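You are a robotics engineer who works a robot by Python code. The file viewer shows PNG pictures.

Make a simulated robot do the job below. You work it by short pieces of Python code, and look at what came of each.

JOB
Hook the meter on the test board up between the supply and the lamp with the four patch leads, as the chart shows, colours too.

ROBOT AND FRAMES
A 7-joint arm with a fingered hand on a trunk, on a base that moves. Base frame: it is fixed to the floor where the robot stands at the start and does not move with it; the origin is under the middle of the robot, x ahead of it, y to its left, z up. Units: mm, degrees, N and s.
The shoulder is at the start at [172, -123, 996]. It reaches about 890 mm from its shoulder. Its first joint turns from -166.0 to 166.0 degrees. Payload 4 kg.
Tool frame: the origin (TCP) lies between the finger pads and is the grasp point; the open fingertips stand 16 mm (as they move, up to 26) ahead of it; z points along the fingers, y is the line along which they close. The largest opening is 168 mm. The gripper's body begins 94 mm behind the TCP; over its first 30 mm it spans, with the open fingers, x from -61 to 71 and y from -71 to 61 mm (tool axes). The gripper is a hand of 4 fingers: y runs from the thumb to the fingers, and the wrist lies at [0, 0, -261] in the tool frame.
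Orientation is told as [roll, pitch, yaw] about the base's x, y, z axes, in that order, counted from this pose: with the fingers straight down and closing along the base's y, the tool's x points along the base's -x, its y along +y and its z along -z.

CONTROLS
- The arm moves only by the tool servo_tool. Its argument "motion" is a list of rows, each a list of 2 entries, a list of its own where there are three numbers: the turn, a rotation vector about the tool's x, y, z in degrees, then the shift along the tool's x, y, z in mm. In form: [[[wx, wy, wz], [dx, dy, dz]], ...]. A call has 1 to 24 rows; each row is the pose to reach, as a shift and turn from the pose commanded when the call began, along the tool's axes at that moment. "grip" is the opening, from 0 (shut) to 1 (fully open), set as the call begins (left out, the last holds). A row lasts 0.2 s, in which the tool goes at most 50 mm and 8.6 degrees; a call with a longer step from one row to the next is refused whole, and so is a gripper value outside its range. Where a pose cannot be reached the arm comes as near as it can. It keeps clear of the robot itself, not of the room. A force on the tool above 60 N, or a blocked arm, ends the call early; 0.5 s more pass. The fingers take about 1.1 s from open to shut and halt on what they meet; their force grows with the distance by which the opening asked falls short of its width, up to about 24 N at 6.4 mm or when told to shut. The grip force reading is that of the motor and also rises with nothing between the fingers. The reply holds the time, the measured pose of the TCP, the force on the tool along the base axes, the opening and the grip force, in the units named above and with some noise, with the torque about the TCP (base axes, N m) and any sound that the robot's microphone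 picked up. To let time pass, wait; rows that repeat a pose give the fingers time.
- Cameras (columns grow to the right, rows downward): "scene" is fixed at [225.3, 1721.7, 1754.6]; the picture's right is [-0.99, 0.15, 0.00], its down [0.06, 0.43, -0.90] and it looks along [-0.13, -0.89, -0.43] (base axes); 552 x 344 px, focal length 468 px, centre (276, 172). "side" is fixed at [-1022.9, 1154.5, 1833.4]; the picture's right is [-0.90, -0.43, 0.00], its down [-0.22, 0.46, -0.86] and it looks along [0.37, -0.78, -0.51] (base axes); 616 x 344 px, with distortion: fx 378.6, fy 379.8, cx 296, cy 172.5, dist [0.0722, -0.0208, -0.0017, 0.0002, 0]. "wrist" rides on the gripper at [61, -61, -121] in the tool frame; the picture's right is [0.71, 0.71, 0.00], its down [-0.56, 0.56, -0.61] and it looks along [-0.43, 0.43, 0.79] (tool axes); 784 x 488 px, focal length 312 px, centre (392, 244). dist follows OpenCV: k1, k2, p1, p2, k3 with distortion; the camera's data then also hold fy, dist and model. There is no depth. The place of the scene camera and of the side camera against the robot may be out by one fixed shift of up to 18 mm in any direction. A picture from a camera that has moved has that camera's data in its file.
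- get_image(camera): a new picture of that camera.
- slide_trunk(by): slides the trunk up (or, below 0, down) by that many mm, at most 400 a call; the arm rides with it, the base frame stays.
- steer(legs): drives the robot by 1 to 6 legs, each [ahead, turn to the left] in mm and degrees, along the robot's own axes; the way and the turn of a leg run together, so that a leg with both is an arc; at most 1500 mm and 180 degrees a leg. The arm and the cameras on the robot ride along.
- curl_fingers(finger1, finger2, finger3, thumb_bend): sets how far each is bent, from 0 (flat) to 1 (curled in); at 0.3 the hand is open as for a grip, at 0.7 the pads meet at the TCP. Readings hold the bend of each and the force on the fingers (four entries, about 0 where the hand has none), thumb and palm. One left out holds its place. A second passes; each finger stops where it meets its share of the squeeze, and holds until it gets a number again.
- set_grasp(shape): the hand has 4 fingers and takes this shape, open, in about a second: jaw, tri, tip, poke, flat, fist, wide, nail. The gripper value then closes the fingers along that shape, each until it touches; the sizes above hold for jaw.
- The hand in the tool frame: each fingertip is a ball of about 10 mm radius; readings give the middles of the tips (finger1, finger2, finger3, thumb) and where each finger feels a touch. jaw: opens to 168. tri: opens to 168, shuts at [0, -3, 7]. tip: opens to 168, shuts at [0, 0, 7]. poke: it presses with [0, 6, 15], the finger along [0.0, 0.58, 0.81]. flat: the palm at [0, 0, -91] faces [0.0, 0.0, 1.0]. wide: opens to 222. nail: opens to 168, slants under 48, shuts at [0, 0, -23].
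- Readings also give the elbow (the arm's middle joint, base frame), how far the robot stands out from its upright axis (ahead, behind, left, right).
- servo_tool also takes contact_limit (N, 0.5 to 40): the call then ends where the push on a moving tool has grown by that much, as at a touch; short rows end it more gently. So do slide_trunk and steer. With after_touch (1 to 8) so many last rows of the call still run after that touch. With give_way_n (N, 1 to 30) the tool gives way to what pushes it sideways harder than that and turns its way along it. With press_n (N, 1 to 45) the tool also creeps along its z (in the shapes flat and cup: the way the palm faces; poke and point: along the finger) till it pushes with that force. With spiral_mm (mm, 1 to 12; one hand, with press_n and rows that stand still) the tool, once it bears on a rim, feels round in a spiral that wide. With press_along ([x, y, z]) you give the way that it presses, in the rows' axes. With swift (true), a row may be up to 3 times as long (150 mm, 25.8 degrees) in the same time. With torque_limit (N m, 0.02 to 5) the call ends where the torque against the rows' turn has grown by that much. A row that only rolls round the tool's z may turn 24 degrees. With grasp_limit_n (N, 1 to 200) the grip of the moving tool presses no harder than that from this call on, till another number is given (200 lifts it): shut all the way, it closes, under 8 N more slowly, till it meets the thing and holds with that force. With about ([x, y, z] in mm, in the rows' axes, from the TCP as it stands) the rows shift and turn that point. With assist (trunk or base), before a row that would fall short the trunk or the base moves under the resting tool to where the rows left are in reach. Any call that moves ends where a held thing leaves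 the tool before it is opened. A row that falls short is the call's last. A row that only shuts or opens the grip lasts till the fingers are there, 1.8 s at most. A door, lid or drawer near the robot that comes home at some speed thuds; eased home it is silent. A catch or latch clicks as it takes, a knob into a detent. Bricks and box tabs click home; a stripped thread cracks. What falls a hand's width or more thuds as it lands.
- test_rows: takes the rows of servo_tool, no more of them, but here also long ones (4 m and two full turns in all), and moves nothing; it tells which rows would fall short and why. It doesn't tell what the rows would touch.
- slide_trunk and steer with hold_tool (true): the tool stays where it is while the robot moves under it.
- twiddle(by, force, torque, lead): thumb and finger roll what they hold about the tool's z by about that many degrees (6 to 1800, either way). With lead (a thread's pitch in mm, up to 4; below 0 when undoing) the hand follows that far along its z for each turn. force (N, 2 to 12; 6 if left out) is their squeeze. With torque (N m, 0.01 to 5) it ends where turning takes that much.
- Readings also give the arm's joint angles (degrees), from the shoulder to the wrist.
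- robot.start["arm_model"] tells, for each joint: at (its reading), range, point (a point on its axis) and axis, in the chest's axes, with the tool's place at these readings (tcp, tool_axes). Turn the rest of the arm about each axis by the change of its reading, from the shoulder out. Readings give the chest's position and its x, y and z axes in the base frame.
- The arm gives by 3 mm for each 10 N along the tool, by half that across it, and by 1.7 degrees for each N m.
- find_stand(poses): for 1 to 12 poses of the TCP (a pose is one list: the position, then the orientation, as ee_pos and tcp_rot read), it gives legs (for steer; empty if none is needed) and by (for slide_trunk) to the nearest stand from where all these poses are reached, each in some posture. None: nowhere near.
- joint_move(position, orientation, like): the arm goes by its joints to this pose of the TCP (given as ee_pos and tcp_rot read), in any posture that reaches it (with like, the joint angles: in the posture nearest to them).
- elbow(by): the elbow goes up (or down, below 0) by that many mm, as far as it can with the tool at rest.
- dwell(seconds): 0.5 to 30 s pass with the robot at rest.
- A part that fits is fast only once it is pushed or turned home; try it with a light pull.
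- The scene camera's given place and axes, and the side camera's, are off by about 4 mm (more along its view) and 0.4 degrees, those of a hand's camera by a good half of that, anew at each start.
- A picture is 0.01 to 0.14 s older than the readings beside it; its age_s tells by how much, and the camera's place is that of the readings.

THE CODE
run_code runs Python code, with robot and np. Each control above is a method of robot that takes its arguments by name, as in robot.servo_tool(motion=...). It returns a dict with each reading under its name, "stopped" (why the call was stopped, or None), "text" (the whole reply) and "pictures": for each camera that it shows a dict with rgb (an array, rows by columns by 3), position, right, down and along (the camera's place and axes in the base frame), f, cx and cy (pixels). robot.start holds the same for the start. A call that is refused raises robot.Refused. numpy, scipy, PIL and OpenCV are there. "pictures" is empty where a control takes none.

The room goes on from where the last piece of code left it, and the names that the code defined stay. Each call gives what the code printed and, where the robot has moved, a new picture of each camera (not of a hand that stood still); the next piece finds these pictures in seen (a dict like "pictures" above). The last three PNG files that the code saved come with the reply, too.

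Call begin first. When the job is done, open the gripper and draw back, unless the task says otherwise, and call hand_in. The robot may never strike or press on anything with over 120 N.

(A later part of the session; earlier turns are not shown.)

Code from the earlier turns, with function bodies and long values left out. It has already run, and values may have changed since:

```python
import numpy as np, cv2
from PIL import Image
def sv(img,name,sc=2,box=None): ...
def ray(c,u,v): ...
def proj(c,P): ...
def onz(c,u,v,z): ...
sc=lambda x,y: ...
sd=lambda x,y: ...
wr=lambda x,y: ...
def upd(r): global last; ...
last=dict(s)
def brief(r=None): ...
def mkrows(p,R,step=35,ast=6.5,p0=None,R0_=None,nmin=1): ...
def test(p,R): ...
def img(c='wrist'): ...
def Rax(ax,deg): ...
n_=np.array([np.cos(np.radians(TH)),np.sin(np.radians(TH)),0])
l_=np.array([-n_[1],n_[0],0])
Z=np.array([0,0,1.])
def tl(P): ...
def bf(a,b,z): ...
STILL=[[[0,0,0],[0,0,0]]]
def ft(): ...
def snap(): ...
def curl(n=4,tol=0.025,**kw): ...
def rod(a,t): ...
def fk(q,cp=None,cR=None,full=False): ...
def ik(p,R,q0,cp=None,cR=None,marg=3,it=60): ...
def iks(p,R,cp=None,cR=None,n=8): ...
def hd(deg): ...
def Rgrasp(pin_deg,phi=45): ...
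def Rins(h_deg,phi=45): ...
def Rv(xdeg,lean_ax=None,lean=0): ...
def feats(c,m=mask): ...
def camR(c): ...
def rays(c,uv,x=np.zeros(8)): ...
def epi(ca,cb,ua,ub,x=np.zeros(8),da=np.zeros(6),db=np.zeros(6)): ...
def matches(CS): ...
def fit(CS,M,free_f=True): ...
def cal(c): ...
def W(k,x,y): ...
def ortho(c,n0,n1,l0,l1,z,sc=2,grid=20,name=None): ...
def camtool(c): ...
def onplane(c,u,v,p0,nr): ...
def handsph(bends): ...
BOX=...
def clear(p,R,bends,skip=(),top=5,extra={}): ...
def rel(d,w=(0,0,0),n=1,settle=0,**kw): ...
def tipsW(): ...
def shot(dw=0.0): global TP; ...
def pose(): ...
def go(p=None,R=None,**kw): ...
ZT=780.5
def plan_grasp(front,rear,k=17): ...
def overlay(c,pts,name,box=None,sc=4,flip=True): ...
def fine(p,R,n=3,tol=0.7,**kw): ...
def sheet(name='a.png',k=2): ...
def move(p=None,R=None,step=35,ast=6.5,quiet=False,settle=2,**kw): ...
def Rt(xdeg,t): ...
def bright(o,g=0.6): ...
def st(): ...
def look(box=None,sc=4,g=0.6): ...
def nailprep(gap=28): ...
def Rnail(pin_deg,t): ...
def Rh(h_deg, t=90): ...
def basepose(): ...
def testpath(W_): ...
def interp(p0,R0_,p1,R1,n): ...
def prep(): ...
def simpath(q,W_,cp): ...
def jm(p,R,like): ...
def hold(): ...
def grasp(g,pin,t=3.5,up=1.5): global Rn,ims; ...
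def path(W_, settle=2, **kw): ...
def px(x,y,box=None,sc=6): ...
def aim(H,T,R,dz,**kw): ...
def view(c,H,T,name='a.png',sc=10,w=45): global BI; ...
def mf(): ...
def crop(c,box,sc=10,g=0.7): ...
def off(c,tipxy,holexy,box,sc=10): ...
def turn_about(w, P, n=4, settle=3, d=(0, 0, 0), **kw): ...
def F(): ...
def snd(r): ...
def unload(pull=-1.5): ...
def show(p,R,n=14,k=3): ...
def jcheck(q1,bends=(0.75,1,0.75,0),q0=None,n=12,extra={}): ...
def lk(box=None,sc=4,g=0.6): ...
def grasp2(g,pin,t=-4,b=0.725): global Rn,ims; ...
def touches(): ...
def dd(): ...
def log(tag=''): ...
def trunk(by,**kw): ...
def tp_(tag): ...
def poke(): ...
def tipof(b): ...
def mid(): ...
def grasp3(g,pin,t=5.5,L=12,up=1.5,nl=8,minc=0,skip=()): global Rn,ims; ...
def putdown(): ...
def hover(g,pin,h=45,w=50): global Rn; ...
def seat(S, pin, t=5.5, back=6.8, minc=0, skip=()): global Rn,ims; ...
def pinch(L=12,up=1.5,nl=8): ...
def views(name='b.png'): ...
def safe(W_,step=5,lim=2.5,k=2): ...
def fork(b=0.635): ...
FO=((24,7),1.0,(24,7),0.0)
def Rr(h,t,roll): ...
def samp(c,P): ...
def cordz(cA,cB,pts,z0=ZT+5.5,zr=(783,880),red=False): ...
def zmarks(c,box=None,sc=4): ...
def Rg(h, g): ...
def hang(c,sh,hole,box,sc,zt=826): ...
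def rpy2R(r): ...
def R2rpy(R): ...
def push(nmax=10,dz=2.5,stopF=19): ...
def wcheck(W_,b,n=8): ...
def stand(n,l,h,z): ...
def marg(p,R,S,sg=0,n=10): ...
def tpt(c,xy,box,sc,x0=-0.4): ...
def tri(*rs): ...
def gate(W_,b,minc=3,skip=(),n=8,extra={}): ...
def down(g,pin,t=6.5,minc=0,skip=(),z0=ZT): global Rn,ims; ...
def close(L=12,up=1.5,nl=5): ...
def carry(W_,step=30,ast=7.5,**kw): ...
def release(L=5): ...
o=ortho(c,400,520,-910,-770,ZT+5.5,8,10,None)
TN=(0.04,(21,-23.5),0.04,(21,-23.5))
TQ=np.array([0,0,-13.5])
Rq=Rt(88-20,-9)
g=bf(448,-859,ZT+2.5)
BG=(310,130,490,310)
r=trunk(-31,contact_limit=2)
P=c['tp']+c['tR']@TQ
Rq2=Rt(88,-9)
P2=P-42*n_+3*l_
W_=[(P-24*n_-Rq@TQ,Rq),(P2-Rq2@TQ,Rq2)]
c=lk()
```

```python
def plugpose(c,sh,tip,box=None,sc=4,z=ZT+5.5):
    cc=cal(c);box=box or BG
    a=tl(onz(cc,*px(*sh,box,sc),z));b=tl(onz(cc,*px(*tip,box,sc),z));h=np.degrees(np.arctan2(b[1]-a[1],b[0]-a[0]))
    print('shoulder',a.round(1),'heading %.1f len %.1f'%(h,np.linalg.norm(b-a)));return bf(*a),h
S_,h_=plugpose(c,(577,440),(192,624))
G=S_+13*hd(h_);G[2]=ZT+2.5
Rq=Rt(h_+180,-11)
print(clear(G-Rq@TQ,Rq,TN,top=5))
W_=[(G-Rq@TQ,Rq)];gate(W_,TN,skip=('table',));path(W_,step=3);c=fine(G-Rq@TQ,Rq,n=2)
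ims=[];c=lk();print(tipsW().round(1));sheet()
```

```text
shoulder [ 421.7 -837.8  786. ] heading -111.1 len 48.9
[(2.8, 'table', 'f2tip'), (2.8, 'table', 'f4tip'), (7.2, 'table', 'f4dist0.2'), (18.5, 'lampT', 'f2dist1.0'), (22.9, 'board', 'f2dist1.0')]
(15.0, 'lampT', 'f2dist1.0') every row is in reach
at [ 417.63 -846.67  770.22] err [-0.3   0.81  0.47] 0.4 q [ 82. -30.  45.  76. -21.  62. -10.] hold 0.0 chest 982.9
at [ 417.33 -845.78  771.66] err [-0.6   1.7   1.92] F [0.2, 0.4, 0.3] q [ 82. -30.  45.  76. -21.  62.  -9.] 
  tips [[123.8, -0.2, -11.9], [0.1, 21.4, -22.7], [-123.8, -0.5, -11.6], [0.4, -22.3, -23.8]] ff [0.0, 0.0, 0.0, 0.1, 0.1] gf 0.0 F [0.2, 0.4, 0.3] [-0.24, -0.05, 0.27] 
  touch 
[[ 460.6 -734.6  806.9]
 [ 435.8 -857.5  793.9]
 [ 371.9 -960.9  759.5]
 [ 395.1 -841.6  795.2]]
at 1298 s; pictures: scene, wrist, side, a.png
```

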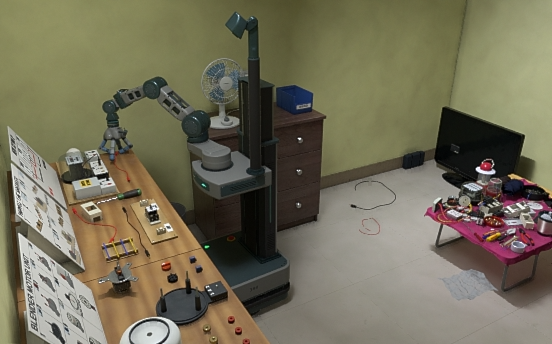

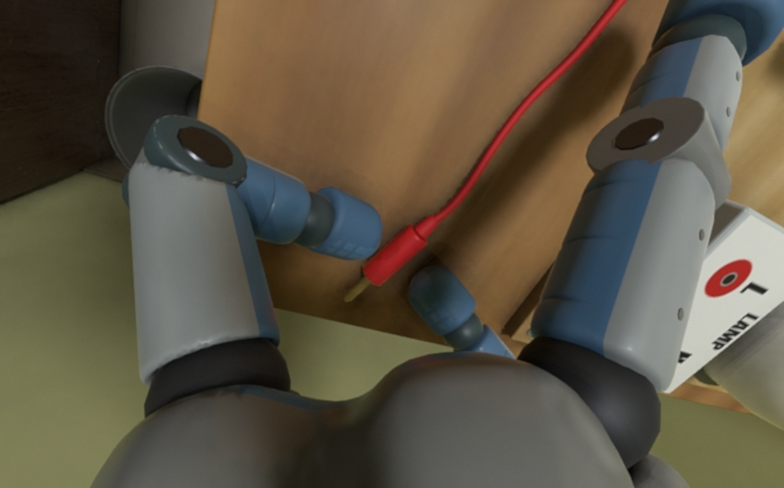

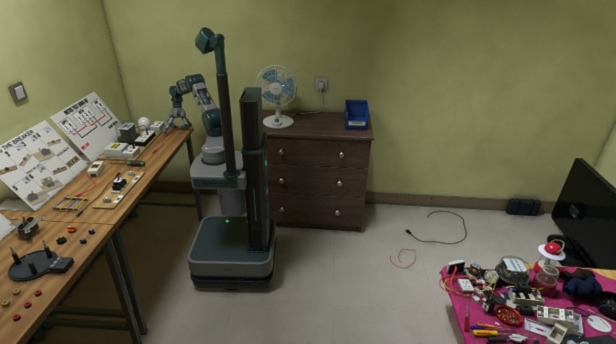

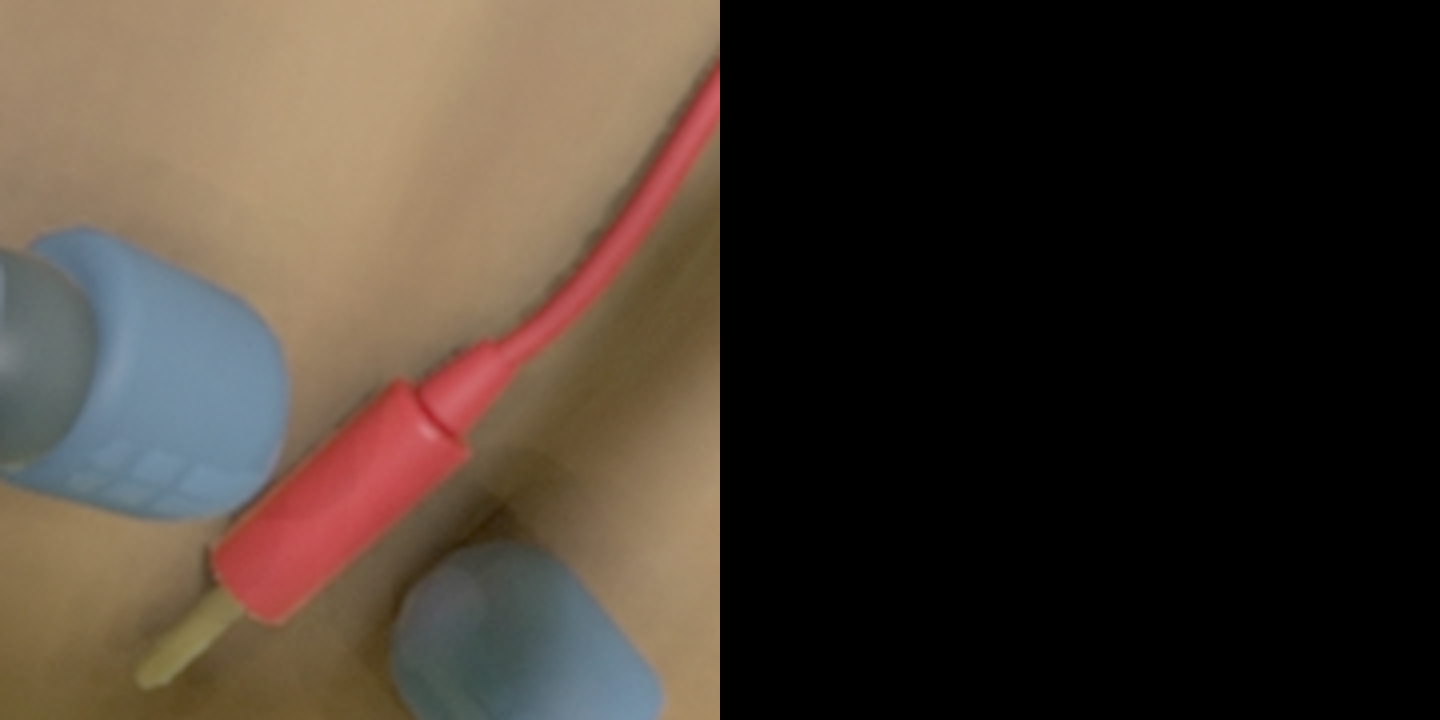

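```python
def lg(tag=''):
    t=last['fingertips'];T_=touches()
    print(tag,'z',last['ee_pos'][2],'tips',t[1],t[3],'idle',t[0],'touch',T_[1],T_[3],T_[0],'ff',last['finger forces'][:5],'gf',last['gripper_force'],'Fz',last['wrist_force'][2],last['stopped'] or '')
ims=[]
r=trunk(-8,contact_limit=1.5);lg('down')
r=upd(robot.servo_tool(motion=STILL*3,press_n=3));lg('press')
r=upd(robot.servo_tool(motion=STILL*8,grip=0,grasp_limit_n=5,press_n=3));lg('shut');c=lk()
r=rel(8*Z,n=2,settle=1);lg('up');c=lk()
r=rel(8*Z,n=1,settle=1);lg('up');c=lk()
upd(robot.dwell(seconds=2));lg('wait');c=lk();sheet()
```

```text
down z 768.5 tips [0.5, 22.3, -24.1] [0.4, -22.3, -23.8] idle [123.8, -0.2, -11.9] touch [-5.8, 16.9, -12.3] None None ff [0.0, 1.1, 0.1, 0.0, 0.0] gf 0.1 Fz 1.6 the force on the tool changed by as much as was asked; the commanded pose is now the measured one
press z 768.3 tips [0.5, 22.3, -24.1] [0.4, -22.3, -23.8] idle [123.8, -0.2, -11.9] touch [-6.1, 16.9, -13.5] [-6.0, -16.6, -13.3] None ff [0.0, 1.6, 0.0, 0.0, 1.0] gf 0.1 Fz 2.9 
shut z 766.9 tips [0.6, 13.2, -25.2] [0.4, -12.6, -23.2] idle [109.7, 0.3, -0.7] touch [-1.0, 6.1, -20.8] [-1.3, -6.7, -20.0] None ff [0.3, 3.3, 0.0, 0.0, 4.3] gf 4.9 Fz 4.0 
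  tips [[109.7, 0.3, -0.7], [0.6, 13.2, -25.2], [-106.7, -0.3, -0.8], [0.4, -12.6, -23.2]] ff [0.3, 3.3, 0.0, 0.0, 4.3] gf 4.9 F [-0.5, -0.4, 4.0] [-0.02, -0.14, 2.37] 
  touch [-, [-1.0, 6.1, -20.8], -, [-1.3, -6.7, -20.0]]
up z 773.0 tips [0.6, 12.3, -23.7] [0.4, -12.6, -23.2] idle [111.0, 0.3, -1.7] touch [-0.5, 6.4, -22.4] [-1.3, -5.9, -21.1] None ff [0.0, 2.3, 0.0, 0.0, 2.3] gf 4.9 Fz -0.6 
  tips [[111.0, 0.3, -1.7], [0.6, 12.3, -23.7], [-104.2, 0.0, 2.5], [0.4, -12.6, -23.2]] ff [0.0, 2.3, 0.0, 0.0, 2.3] gf 4.9 F [0.0, 0.2, -0.6] None 
  touch [-, [-0.5, 6.4, -22.4], -, [-1.3, -5.9, -21.1]]
up z 781.2 tips [0.6, 12.3, -23.7] [0.4, -12.6, -23.2] idle [111.0, 0.3, -1.7] touch [-0.1, 6.6, -20.9] [-0.7, -5.7, -20.8] None ff [0.0, 2.4, 0.0, 0.1, 2.4] gf 5.2 Fz 0.4 
  tips [[111.0, 0.3, -1.7], [0.6, 12.3, -23.7], [-104.2, 0.0, 2.5], [0.4, -12.6, -23.2]] ff [0.0, 2.4, 0.0, 0.1, 2.4] gf 5.2 F [0.2, -0.2, 0.4] None 
  touch [-, [-0.1, 6.6, -20.9], -, [-0.7, -5.7, -20.8]]
wait z 781.1 tips [0.6, 12.3, -23.7] [0.4, -12.6, -23.2] idle [111.0, 0.3, -1.7] touch [0.1, 5.9, -22.0] [-0.9, -5.8, -21.1] None ff [0.0, 2.3, 0.1, 0.0, 2.4] gf 4.9 Fz 0.4 
  tips [[111.0, 0.3, -1.7], [0.6, 12.3, -23.7], [-104.2, 0.0, 2.5], [0.4, -12.6, -23.2]] ff [0.0, 2.3, 0.1, 0.0, 2.4] gf 4.9 F [-0.5, 0.2, 0.4] [0.05, -0.01, -0.09] 
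  touch [-, [0.1, 5.9, -22.0], -, [-0.9, -5.8, -21.1]]
at 1305 s; pictures: scene, wrist, side, a.png
```

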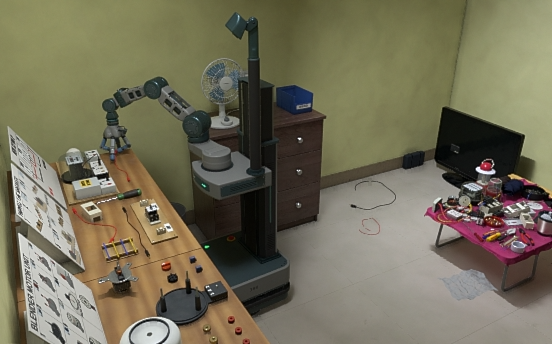

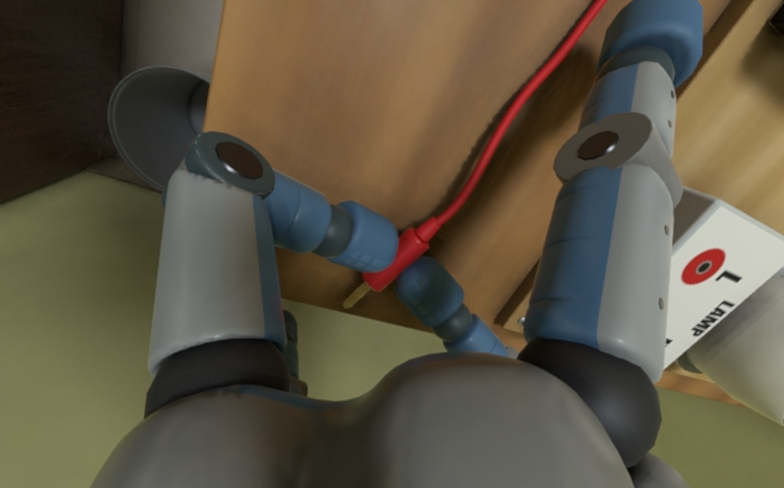

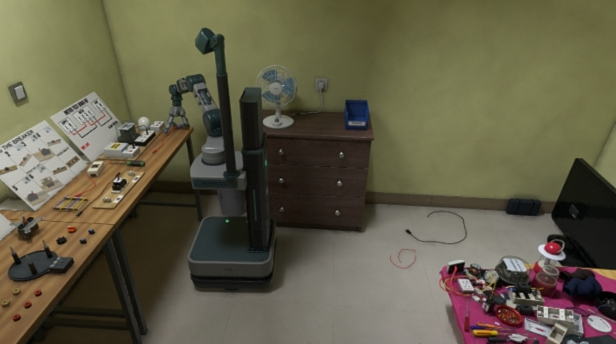

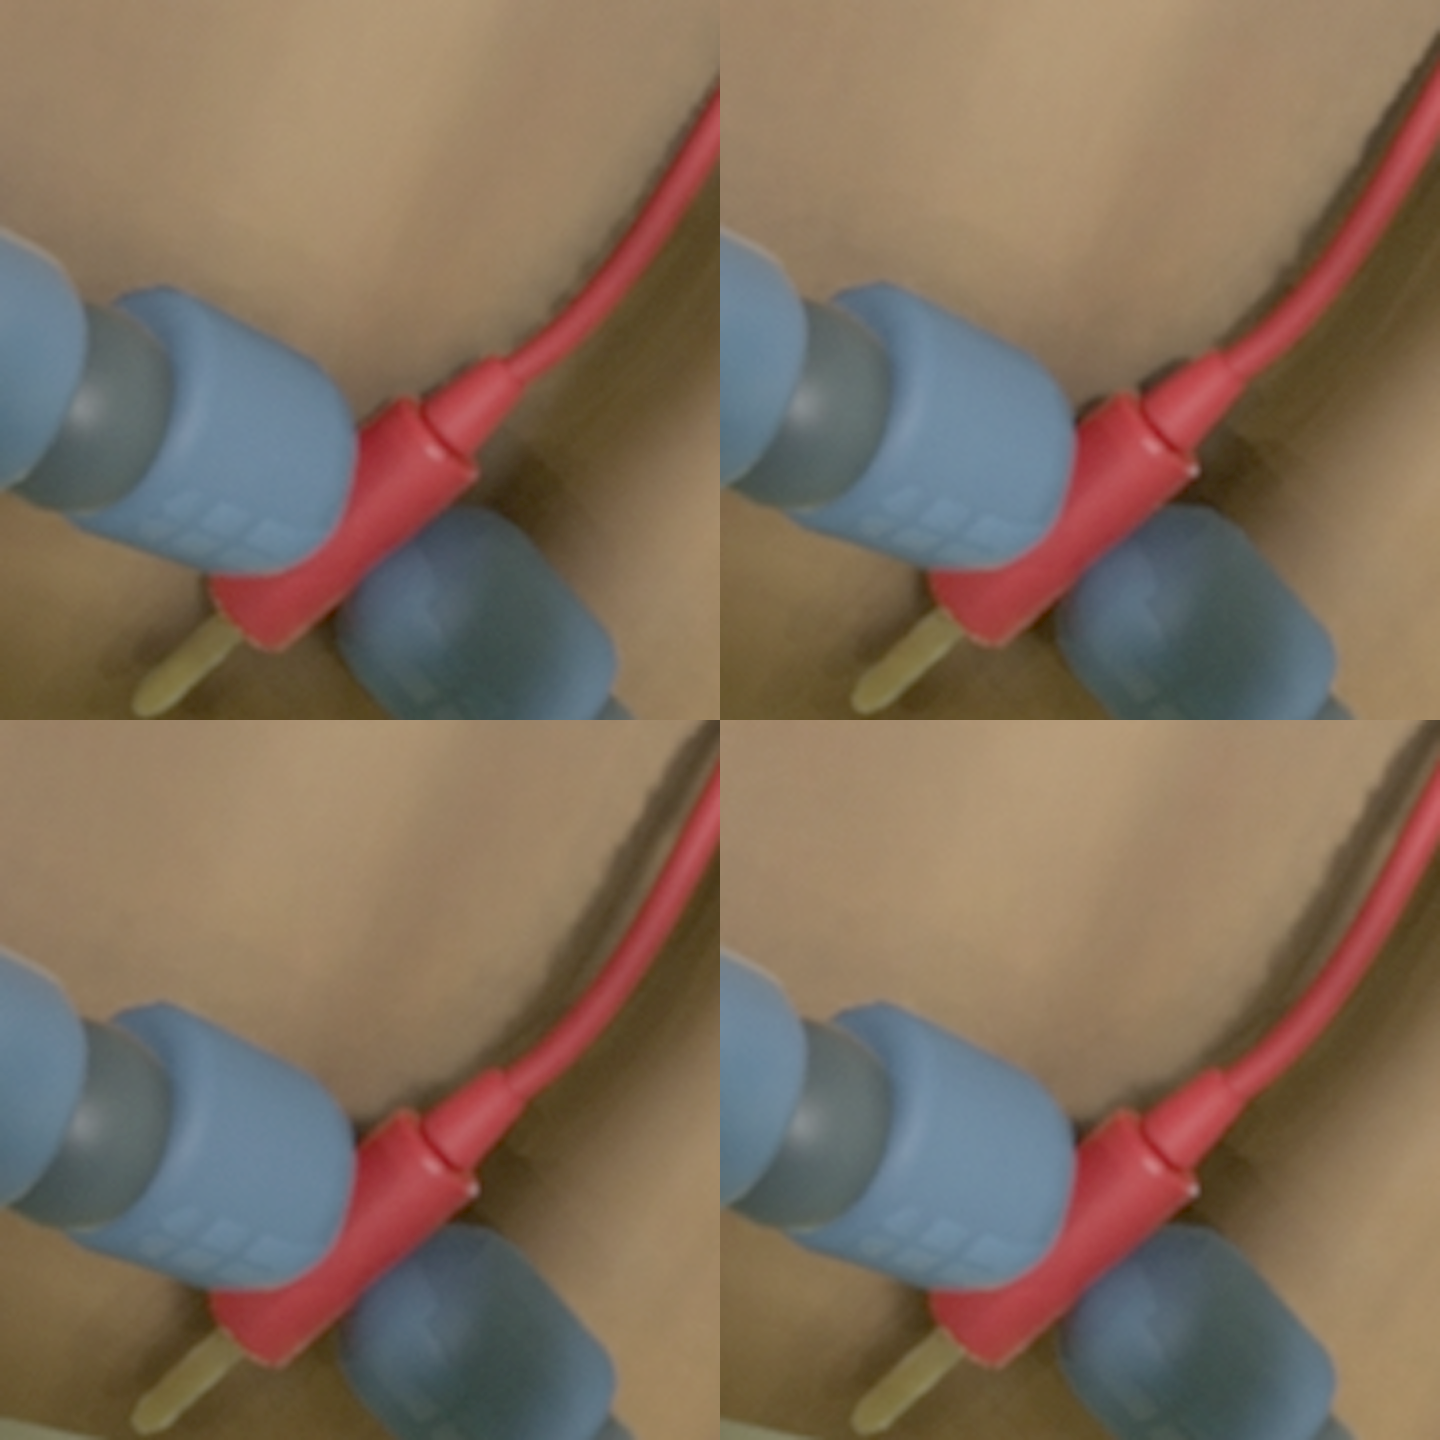

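```python
def hold2():
    f=last['finger forces'];return min(f[1],f[4])
_clear0=clear
LAMP=np.array([627,-820,822.]);BOXL=BOX.pop('lamp',None)
def clear(p,R,bends,skip=(),top=5,extra={}):
    out=_clear0(p,R,bends,skip,top,extra)
    S,nm=handsph(bends);C=np.array(p)+S[:,:3]@R.T;C=np.c_[C@n_,C@l_,C[:,2]]
    V=C-LAMP;V[:,2]=np.maximum(V[:,2],0);d=np.linalg.norm(V,axis=1)-46-S[:,3];i=d.argmin()
    return sorted(out+[(round(float(d[i]),1),'lamp',nm[i])])[:top]
TH_=((107,0),(13,-23.5),(107,0),(13,-23.5))
Rl=Rt(125,-4);tgt=bf(530,-822,823.4)-Rl@TQ
print(clear(tgt,Rl,TH_,skip=('lampT',),top=3),clear(tgt,Rl,TN,skip=('lampT',),top=3))
shot();pa,Ra=pose()
W_=[(pa+85*Z,Ra),(bf(470,-830,875),Rt(100,-6)),(tgt+45*Z,Rl),(tgt+14*Z,Rl)]
gate(W_,TH_)
r=carry(W_,step=15,ast=6);lg()
if hold2()>1:
    r=trunk(-20,contact_limit=1.5);lg('set');print(tipsW().round(1))
ims=[];c=lk();sheet();sv(c['rgb'],'b.png',2)
```

```text
[(3.5, 'lamp', 'f2dist1.0'), (14.1, 'table', 'f3tip'), (22.8, 'table', 'f3dist0.2')] [(4.2, 'lamp', 'f2dist1.0'), (31.4, 'table', 'f3tip'), (34.9, 'board', 'f2tip')]
(20.1, 'table', 'f1tip') (69.5, 'lampT', 'f2tip') (35.1, 'lamp', 'f2dist0.8') (12.1, 'lamp', 'f2dist1.0') every row is in reach
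carried z 825.6 tips [112.3, 0.3, -3.4] [-104.2, 0.0, 2.5] d [None, None] ff 0.0 0.0 3.1 Fz 0.0 
 z 825.6 tips [0.6, 12.3, -23.7] [0.4, -12.6, -23.2] idle [112.3, 0.3, -3.4] touch [-1.2, 6.4, -21.0] [-0.6, -6.2, -21.3] None ff [0.0, 3.2, 0.0, 0.0, 3.1] gf 5.1 Fz 0.0 
set z 811.3 tips [0.6, 12.3, -23.7] [0.2, -11.5, -24.3] idle [112.3, 0.3, -3.4] touch [0.4, 5.8, -20.8] [0.1, -6.1, -20.6] None ff [0.2, 3.6, 0.1, 0.0, 3.5] gf 5.2 Fz 1.4 the force on the tool changed by as much as was asked; the commanded pose is now the measured one
[[ 466.3 -728.4  822.7]
 [ 540.7 -814.   835. ]
 [ 589.3 -905.3  801.4]
 [ 521.5 -828.   835.6]]
  tips [[112.3, 0.3, -3.4], [0.6, 12.3, -23.7], [-104.2, 0.0, 2.5], [0.2, -11.5, -24.3]] ff [0.2, 3.6, 0.1, 0.0, 3.5] gf 5.2 F [-0.2, -0.3, 1.4] None 
  touch [-, [0.4, 5.8, -20.8], -, [0.1, -6.1, -20.6]]
at 1312 s; pictures: scene, wrist, side, a.png, b.png
```

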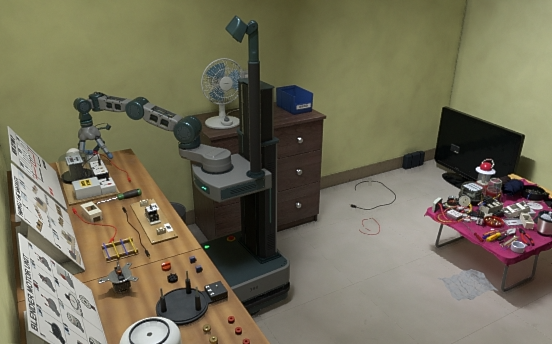

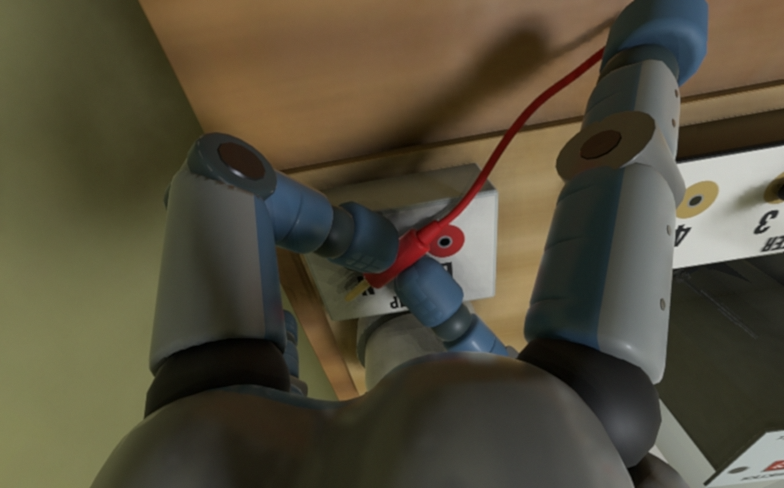

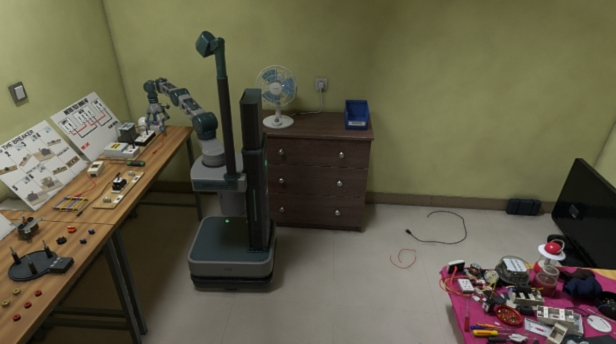

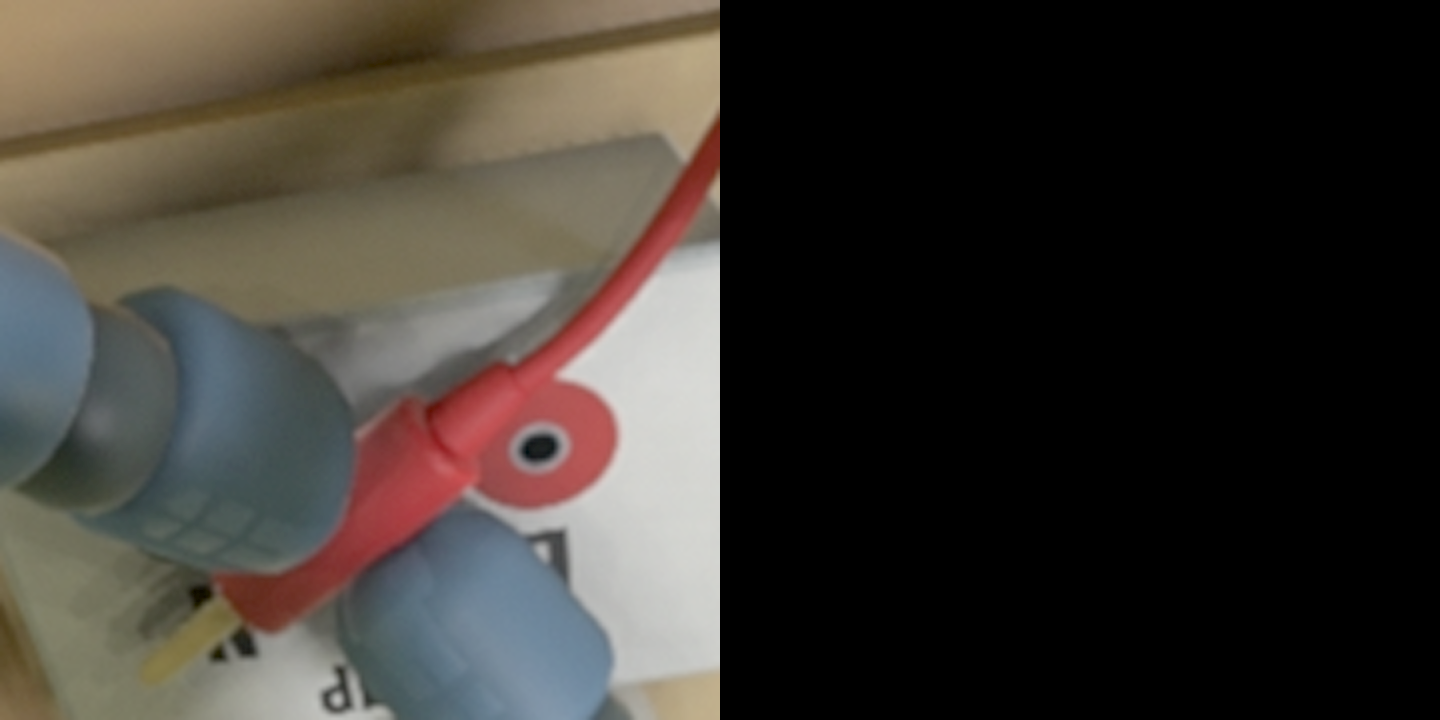

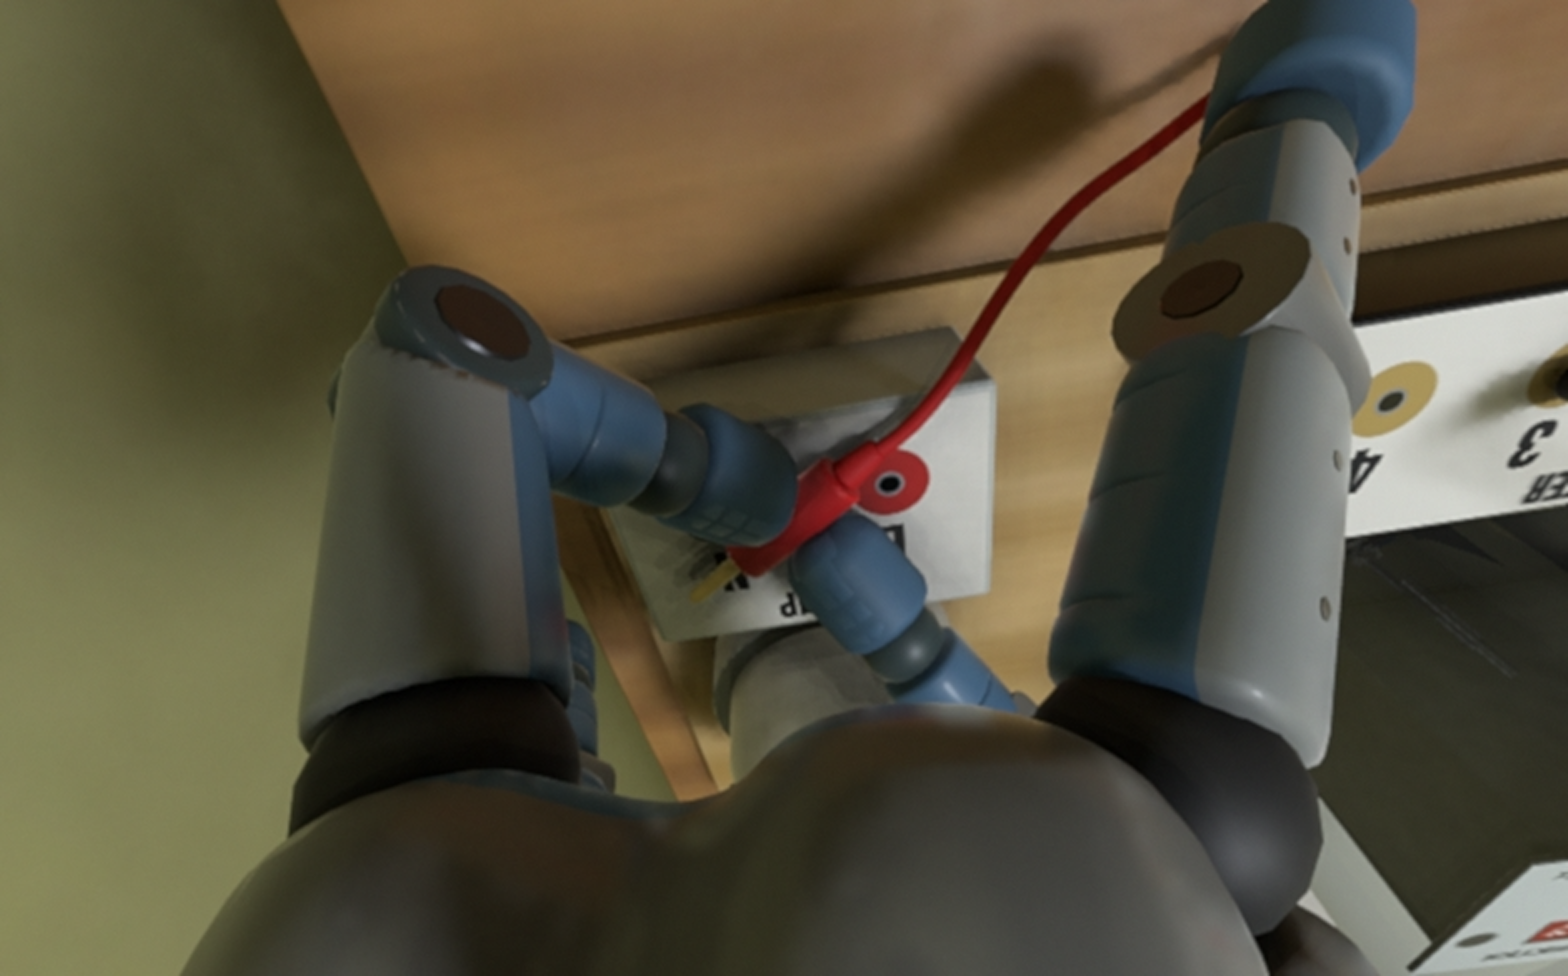

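```python
r=upd(robot.servo_tool(motion=STILL*5,grip=22/168));lg('open');ims=[];c=lk()
shot();rel(30*Z,n=5,settle=2);cA=lk()
rel(25*Z-50*n_+20*l_,n=5,settle=3);cB=lk();sheet();sv(cB['rgb'],'b.png',2)
o=np.hstack([ortho(x,420,580,-870,-690,823.4+5.5,4,20,None) for x in(cA,cB)]);Image.fromarray(bright(o,0.8)).save('c.png')
```

```text
open z 811.4 tips [0.1, 21.5, -23.4] [0.4, -20.7, -24.5] idle [124.2, 0.5, -12.7] touch None None None ff [0.0, 0.1, 0.0, 0.0, 0.0] gf 0.0 Fz -0.7 
  tips [[124.2, 0.5, -12.7], [0.1, 21.5, -23.4], [-125.1, -0.1, -12.5], [0.4, -20.7, -24.5]] ff [0.0, 0.1, 0.0, 0.0, 0.0] gf 0.0 F [0.5, 0.0, -0.7] [-0.07, 0.16, 0.35] 
  touch 
  tips [[124.2, 0.5, -12.7], [0.1, 21.5, -23.4], [-125.1, -0.1, -12.5], [0.4, -20.7, -24.5]] ff [0.0, 0.0, 0.1, 0.1, 0.1] gf 0.0 F [-0.3, 0.3, 0.3] [0.25, -0.11, 0.24] 
  touch 
  tips [[124.2, 0.5, -12.7], [0.1, 21.5, -23.4], [-125.1, -0.1, -12.5], [0.4, -20.7, -24.5]] ff [0.0, 0.1, 0.1, 0.0, 0.1] gf 0.2 F [0.4, -0.3, -0.2] [-0.06, 0.26, 0.34] 
  touch
at 1317 s; pictures: scene, wrist, side, a.png, b.png, c.png
```

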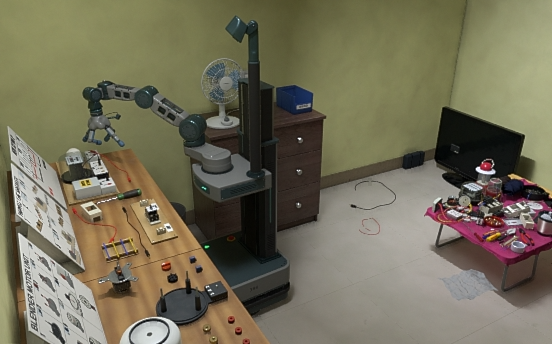

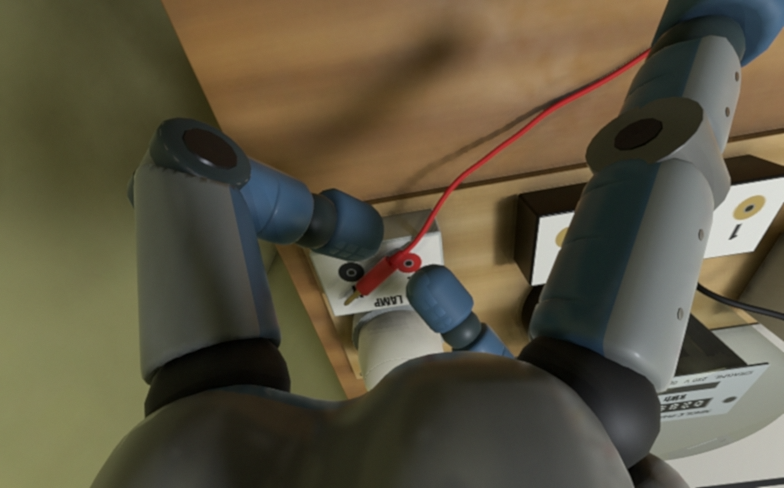

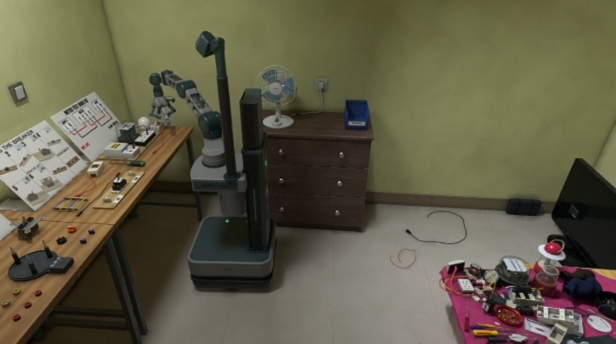

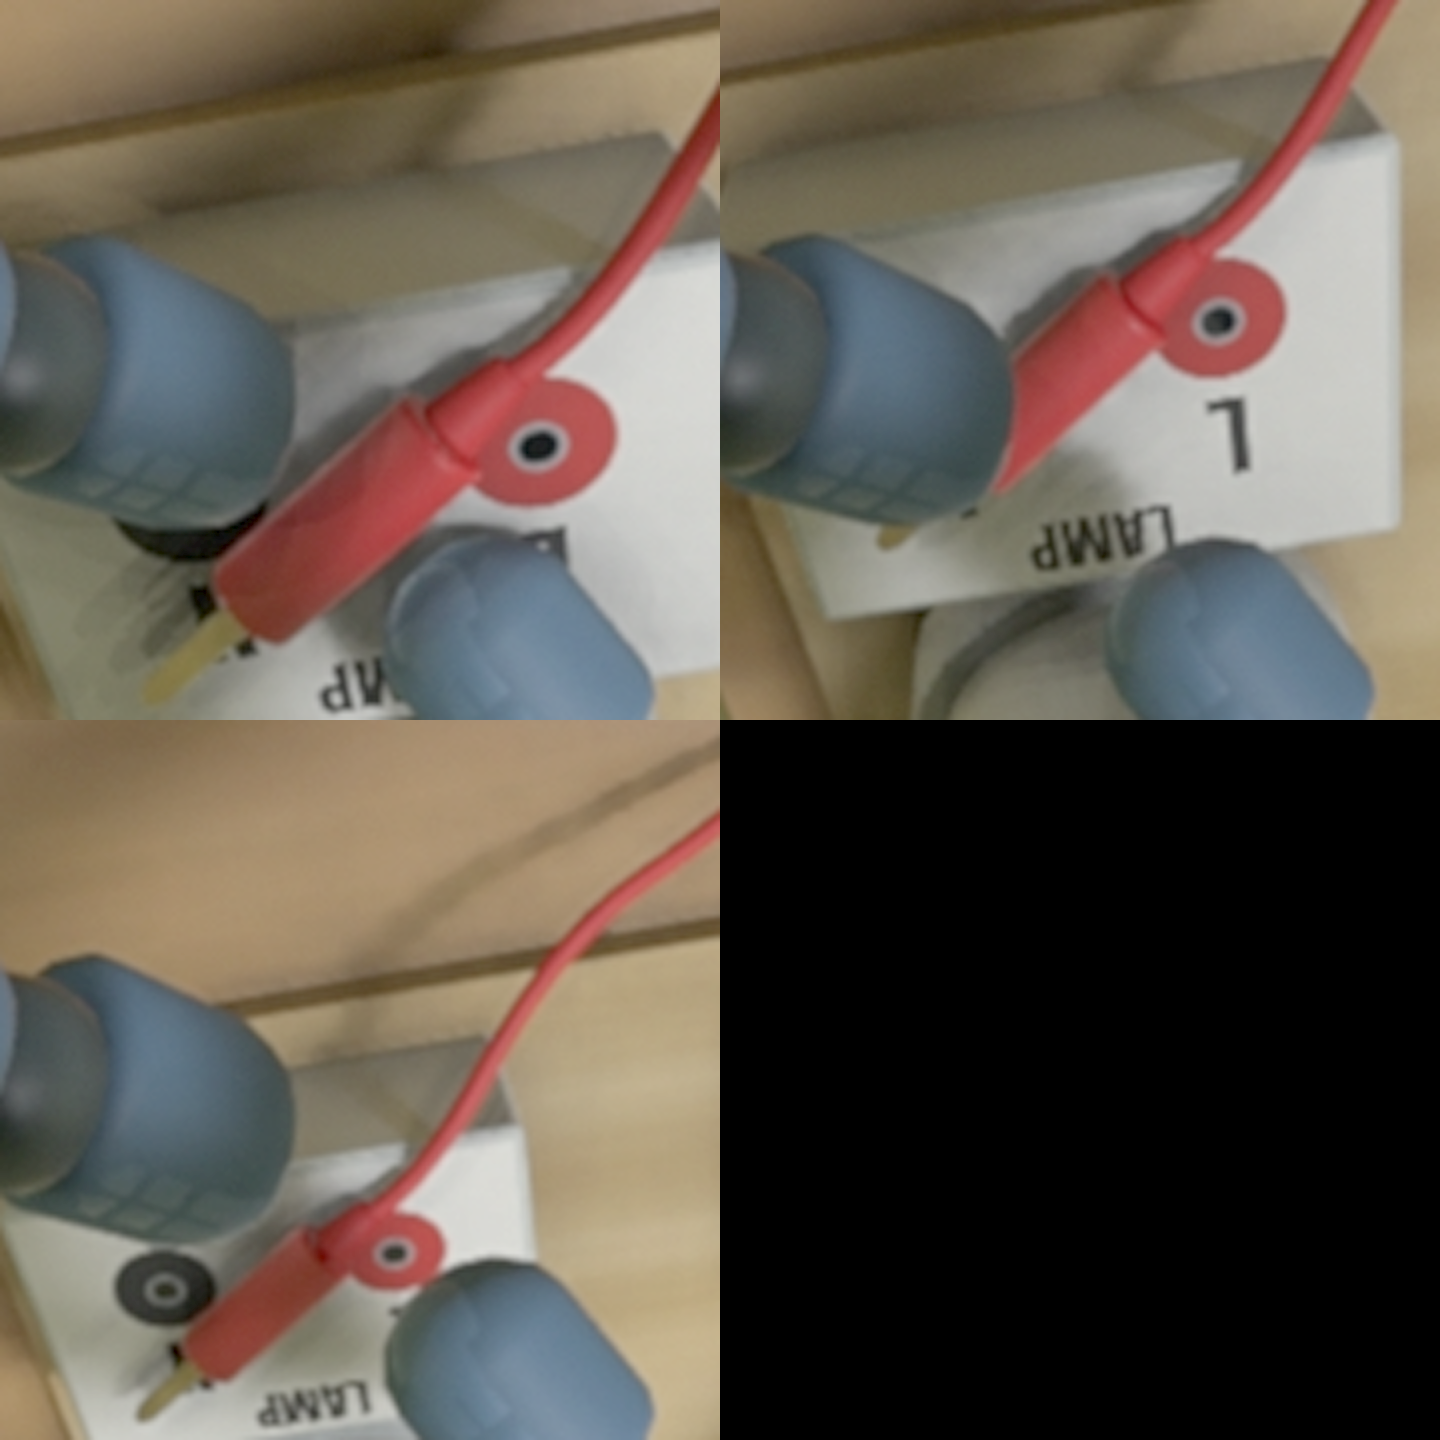

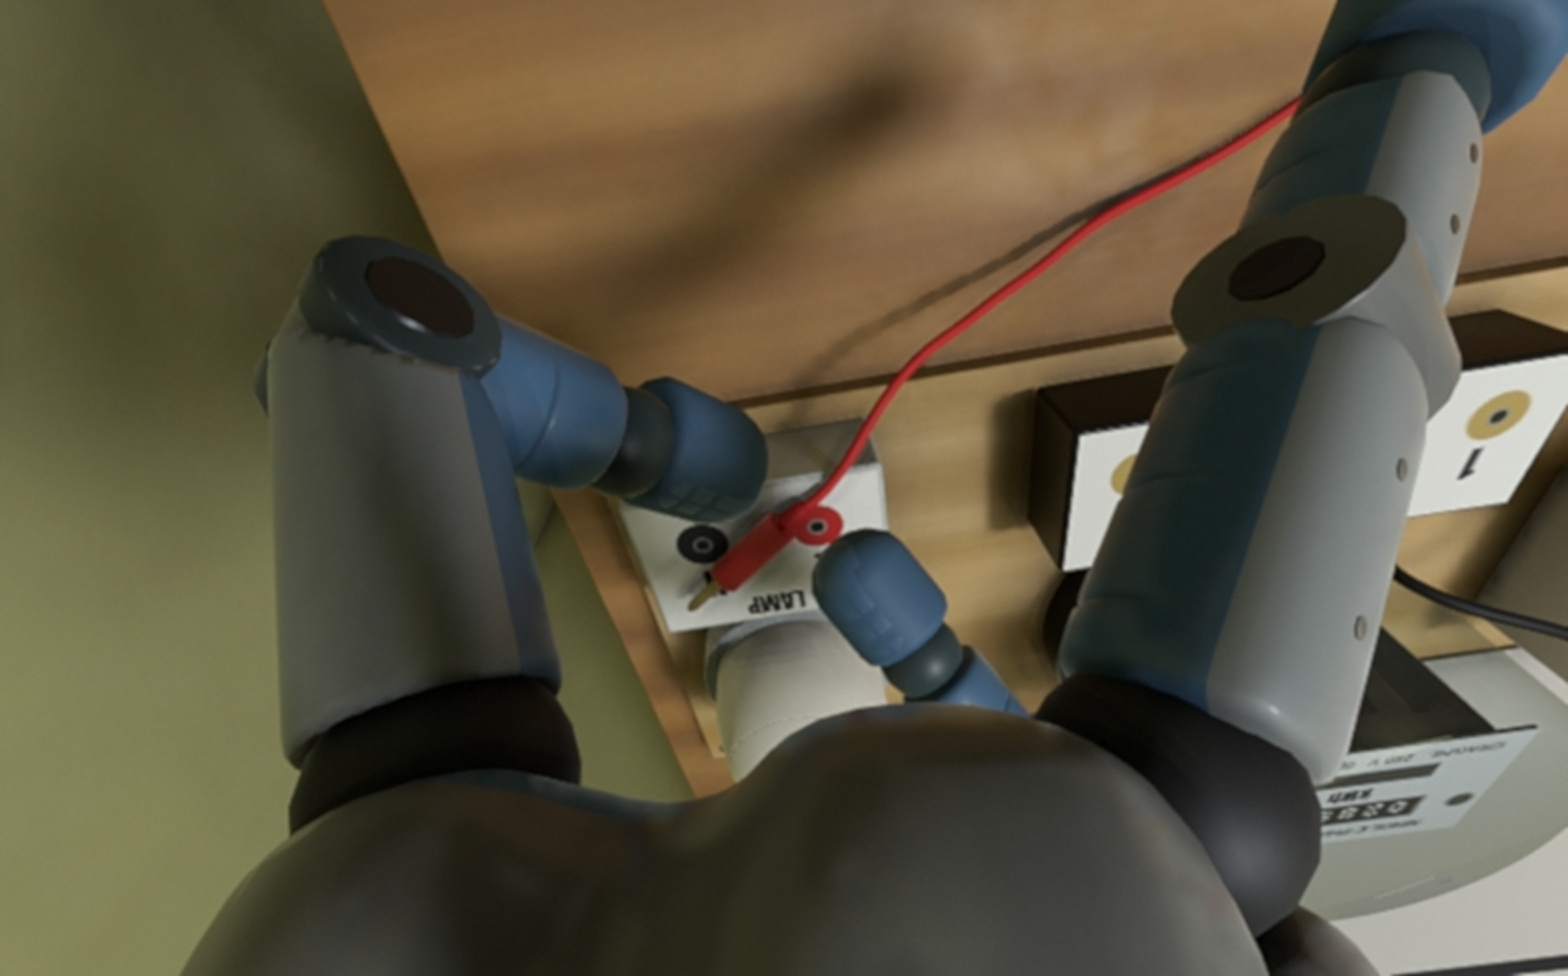

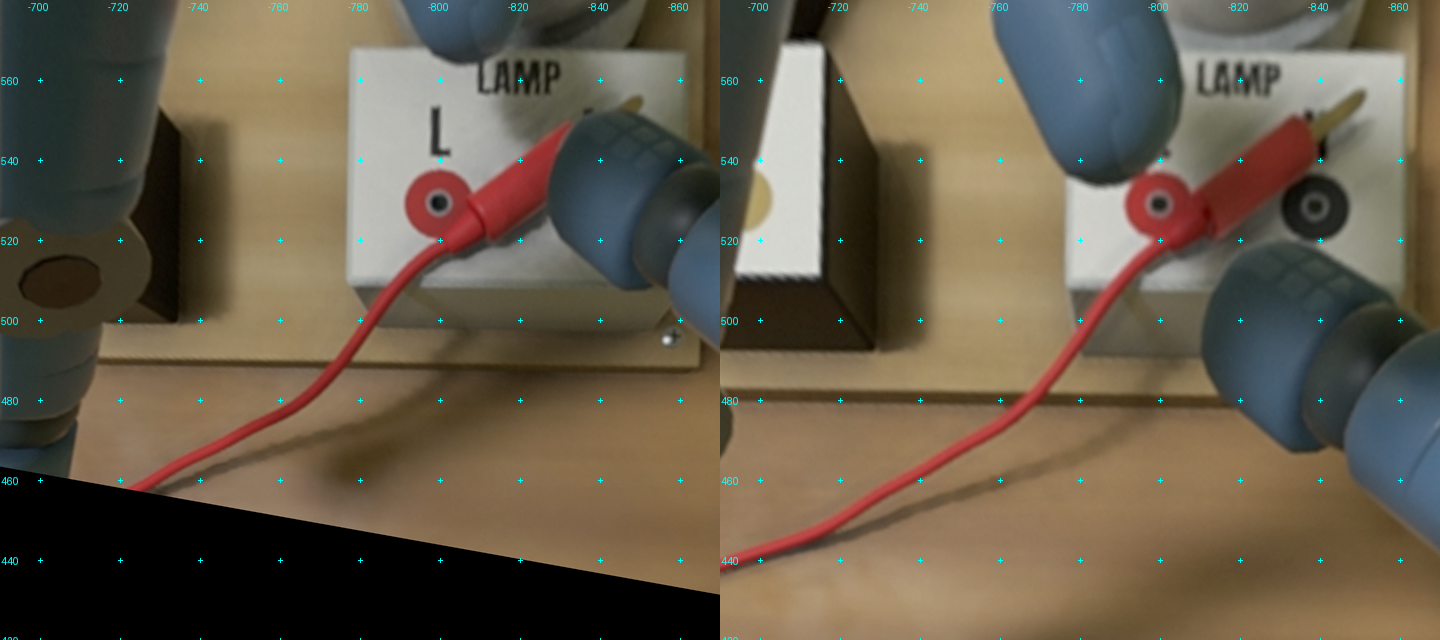

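```python
Pc=cordz(cB,cA,[(510,-791),(500,-784.5),(490,-777),(480,-767.5),(470,-754),(462,-740)],z0=828.9,zr=(783,850),red=True)
for i in(2,3,4):
    for pin in(-45,-55):
        R=Rnail(pin,10);p=Pc[i]-R@np.array([0,0,1.5])
        print(i,pin,clear(p,R,FO,top=3),marg(p,R,(np.array(last['chest position']),np.array(last['chest axes']).T),1,n=6))
```

```text
(510, -791) [ 516.4 -790.7  819.5] -45
(500, -784.5) [ 527.  -781.5  785.5] -44
(490, -777) [ 514.4 -772.1  785.5] -44
(480, -767.5) [ 486.7 -765.2  815.5] -45
(470, -754) [ 479.2 -748.7  808. ] -46
(462, -740) [ 472.5 -730.8  802. ] -54
2 -45 [(-14.0, 'lampT', 'f2dist1.0'), (-9.9, 'table', 'f1tip'), (-9.9, 'table', 'f3tip')] (38, [55, -17, 46, 67, -7, 77, 16])
2 -55 [(-14.0, 'lampT', 'f2dist1.0'), (-9.9, 'table', 'f1tip'), (-9.9, 'table', 'f3tip')] (39, [32, 15, 45, 69, -7, 76, 18])
3 -45 [(11.6, 'board', 'f1tip'), (13.7, 'lampT', 'f2dist1.0'), (14.0, 'metT', 'f1dist0.4')] (39, [52, -12, 37, 77, -5, 76, 12])
3 -55 [(11.6, 'board', 'f1tip'), (13.7, 'lampT', 'f2dist1.0'), (19.1, 'metT', 'f1dist0.4')] (39, [55, -13, 37, 76, -11, 76, 27])
4 -45 [(-2.4, 'metT', 'f1dist0.6'), (6.0, 'board', 'f1tip'), (6.2, 'lampT', 'f2dist1.0')] (40, [67, -32, 38, 77, -8, 75, 21])
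4 -55 [(1.8, 'metT', 'f1dist0.6'), (4.9, 'board', 'f1tip'), (7.2, 'lampT', 'f2dist1.0')] (43, [58, -19, 35, 82, -11, 72, 28])
at 1317 s; pictures: none, as the robot has not moved
```

```python
def tofork(b=0.635):
    upd(robot.servo_tool(motion=STILL,grasp_limit_n=200))
    if last['shape']!='fingers' or last['bend'][1]<0.95:
        curl(thumb_bend=0.0,finger1=0.4,finger3=0.4);curl(finger2=1.0,n=6)
    fork(b)
shot();Rc_=Rnail(-50,7);Pk=Pc[3]
W_=[(bf(470,-790,905),Rt(120,0)),(bf(465,-785,905),Rnail(-10,5)),(bf(470,-775,900),Rc_)];gate(W_,TN);path(W_,step=15)
tofork(0.635)
shot();W_=[(Pk+32*Z-Rc_@np.array([0,0,1.]),Rc_)];gate(W_+[(Pk-Rc_@np.array([0,0,1.]),Rc_)],FO);c=path(W_,step=10)
sv(overlay(c,Pc[[0,3,4,5]],None,(250,100,550,340),5),'a.png',1)
```

```text
(53.8, 'lampT', 'f3tip') (32.4, 'pM3', 'f1tip') (0.9, 'meter', 'f1tip') every row is in reach
Traceback (most recent call last):
  File "code177", line 7, in <module>
    W_=[(bf(470,-790,905),Rt(120,0)),(bf(465,-785,905),Rnail(-10,5)),(bf(470,-775,900),Rc_)];gate(W_,TN);path(W_,step=15)
                                                                                             ~~~~^^^^^^^
  File "code162", line 15, in gate
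    t=testpath(W_);print(t[:330]);assert ok and t.startswith('every row'),'gate'
                                         ^^^^^^^^^^^^^^^^^^^^^^^^^^^^^^^^
AssertionError: gate
at 1317 s; pictures: scene, wrist, side
```

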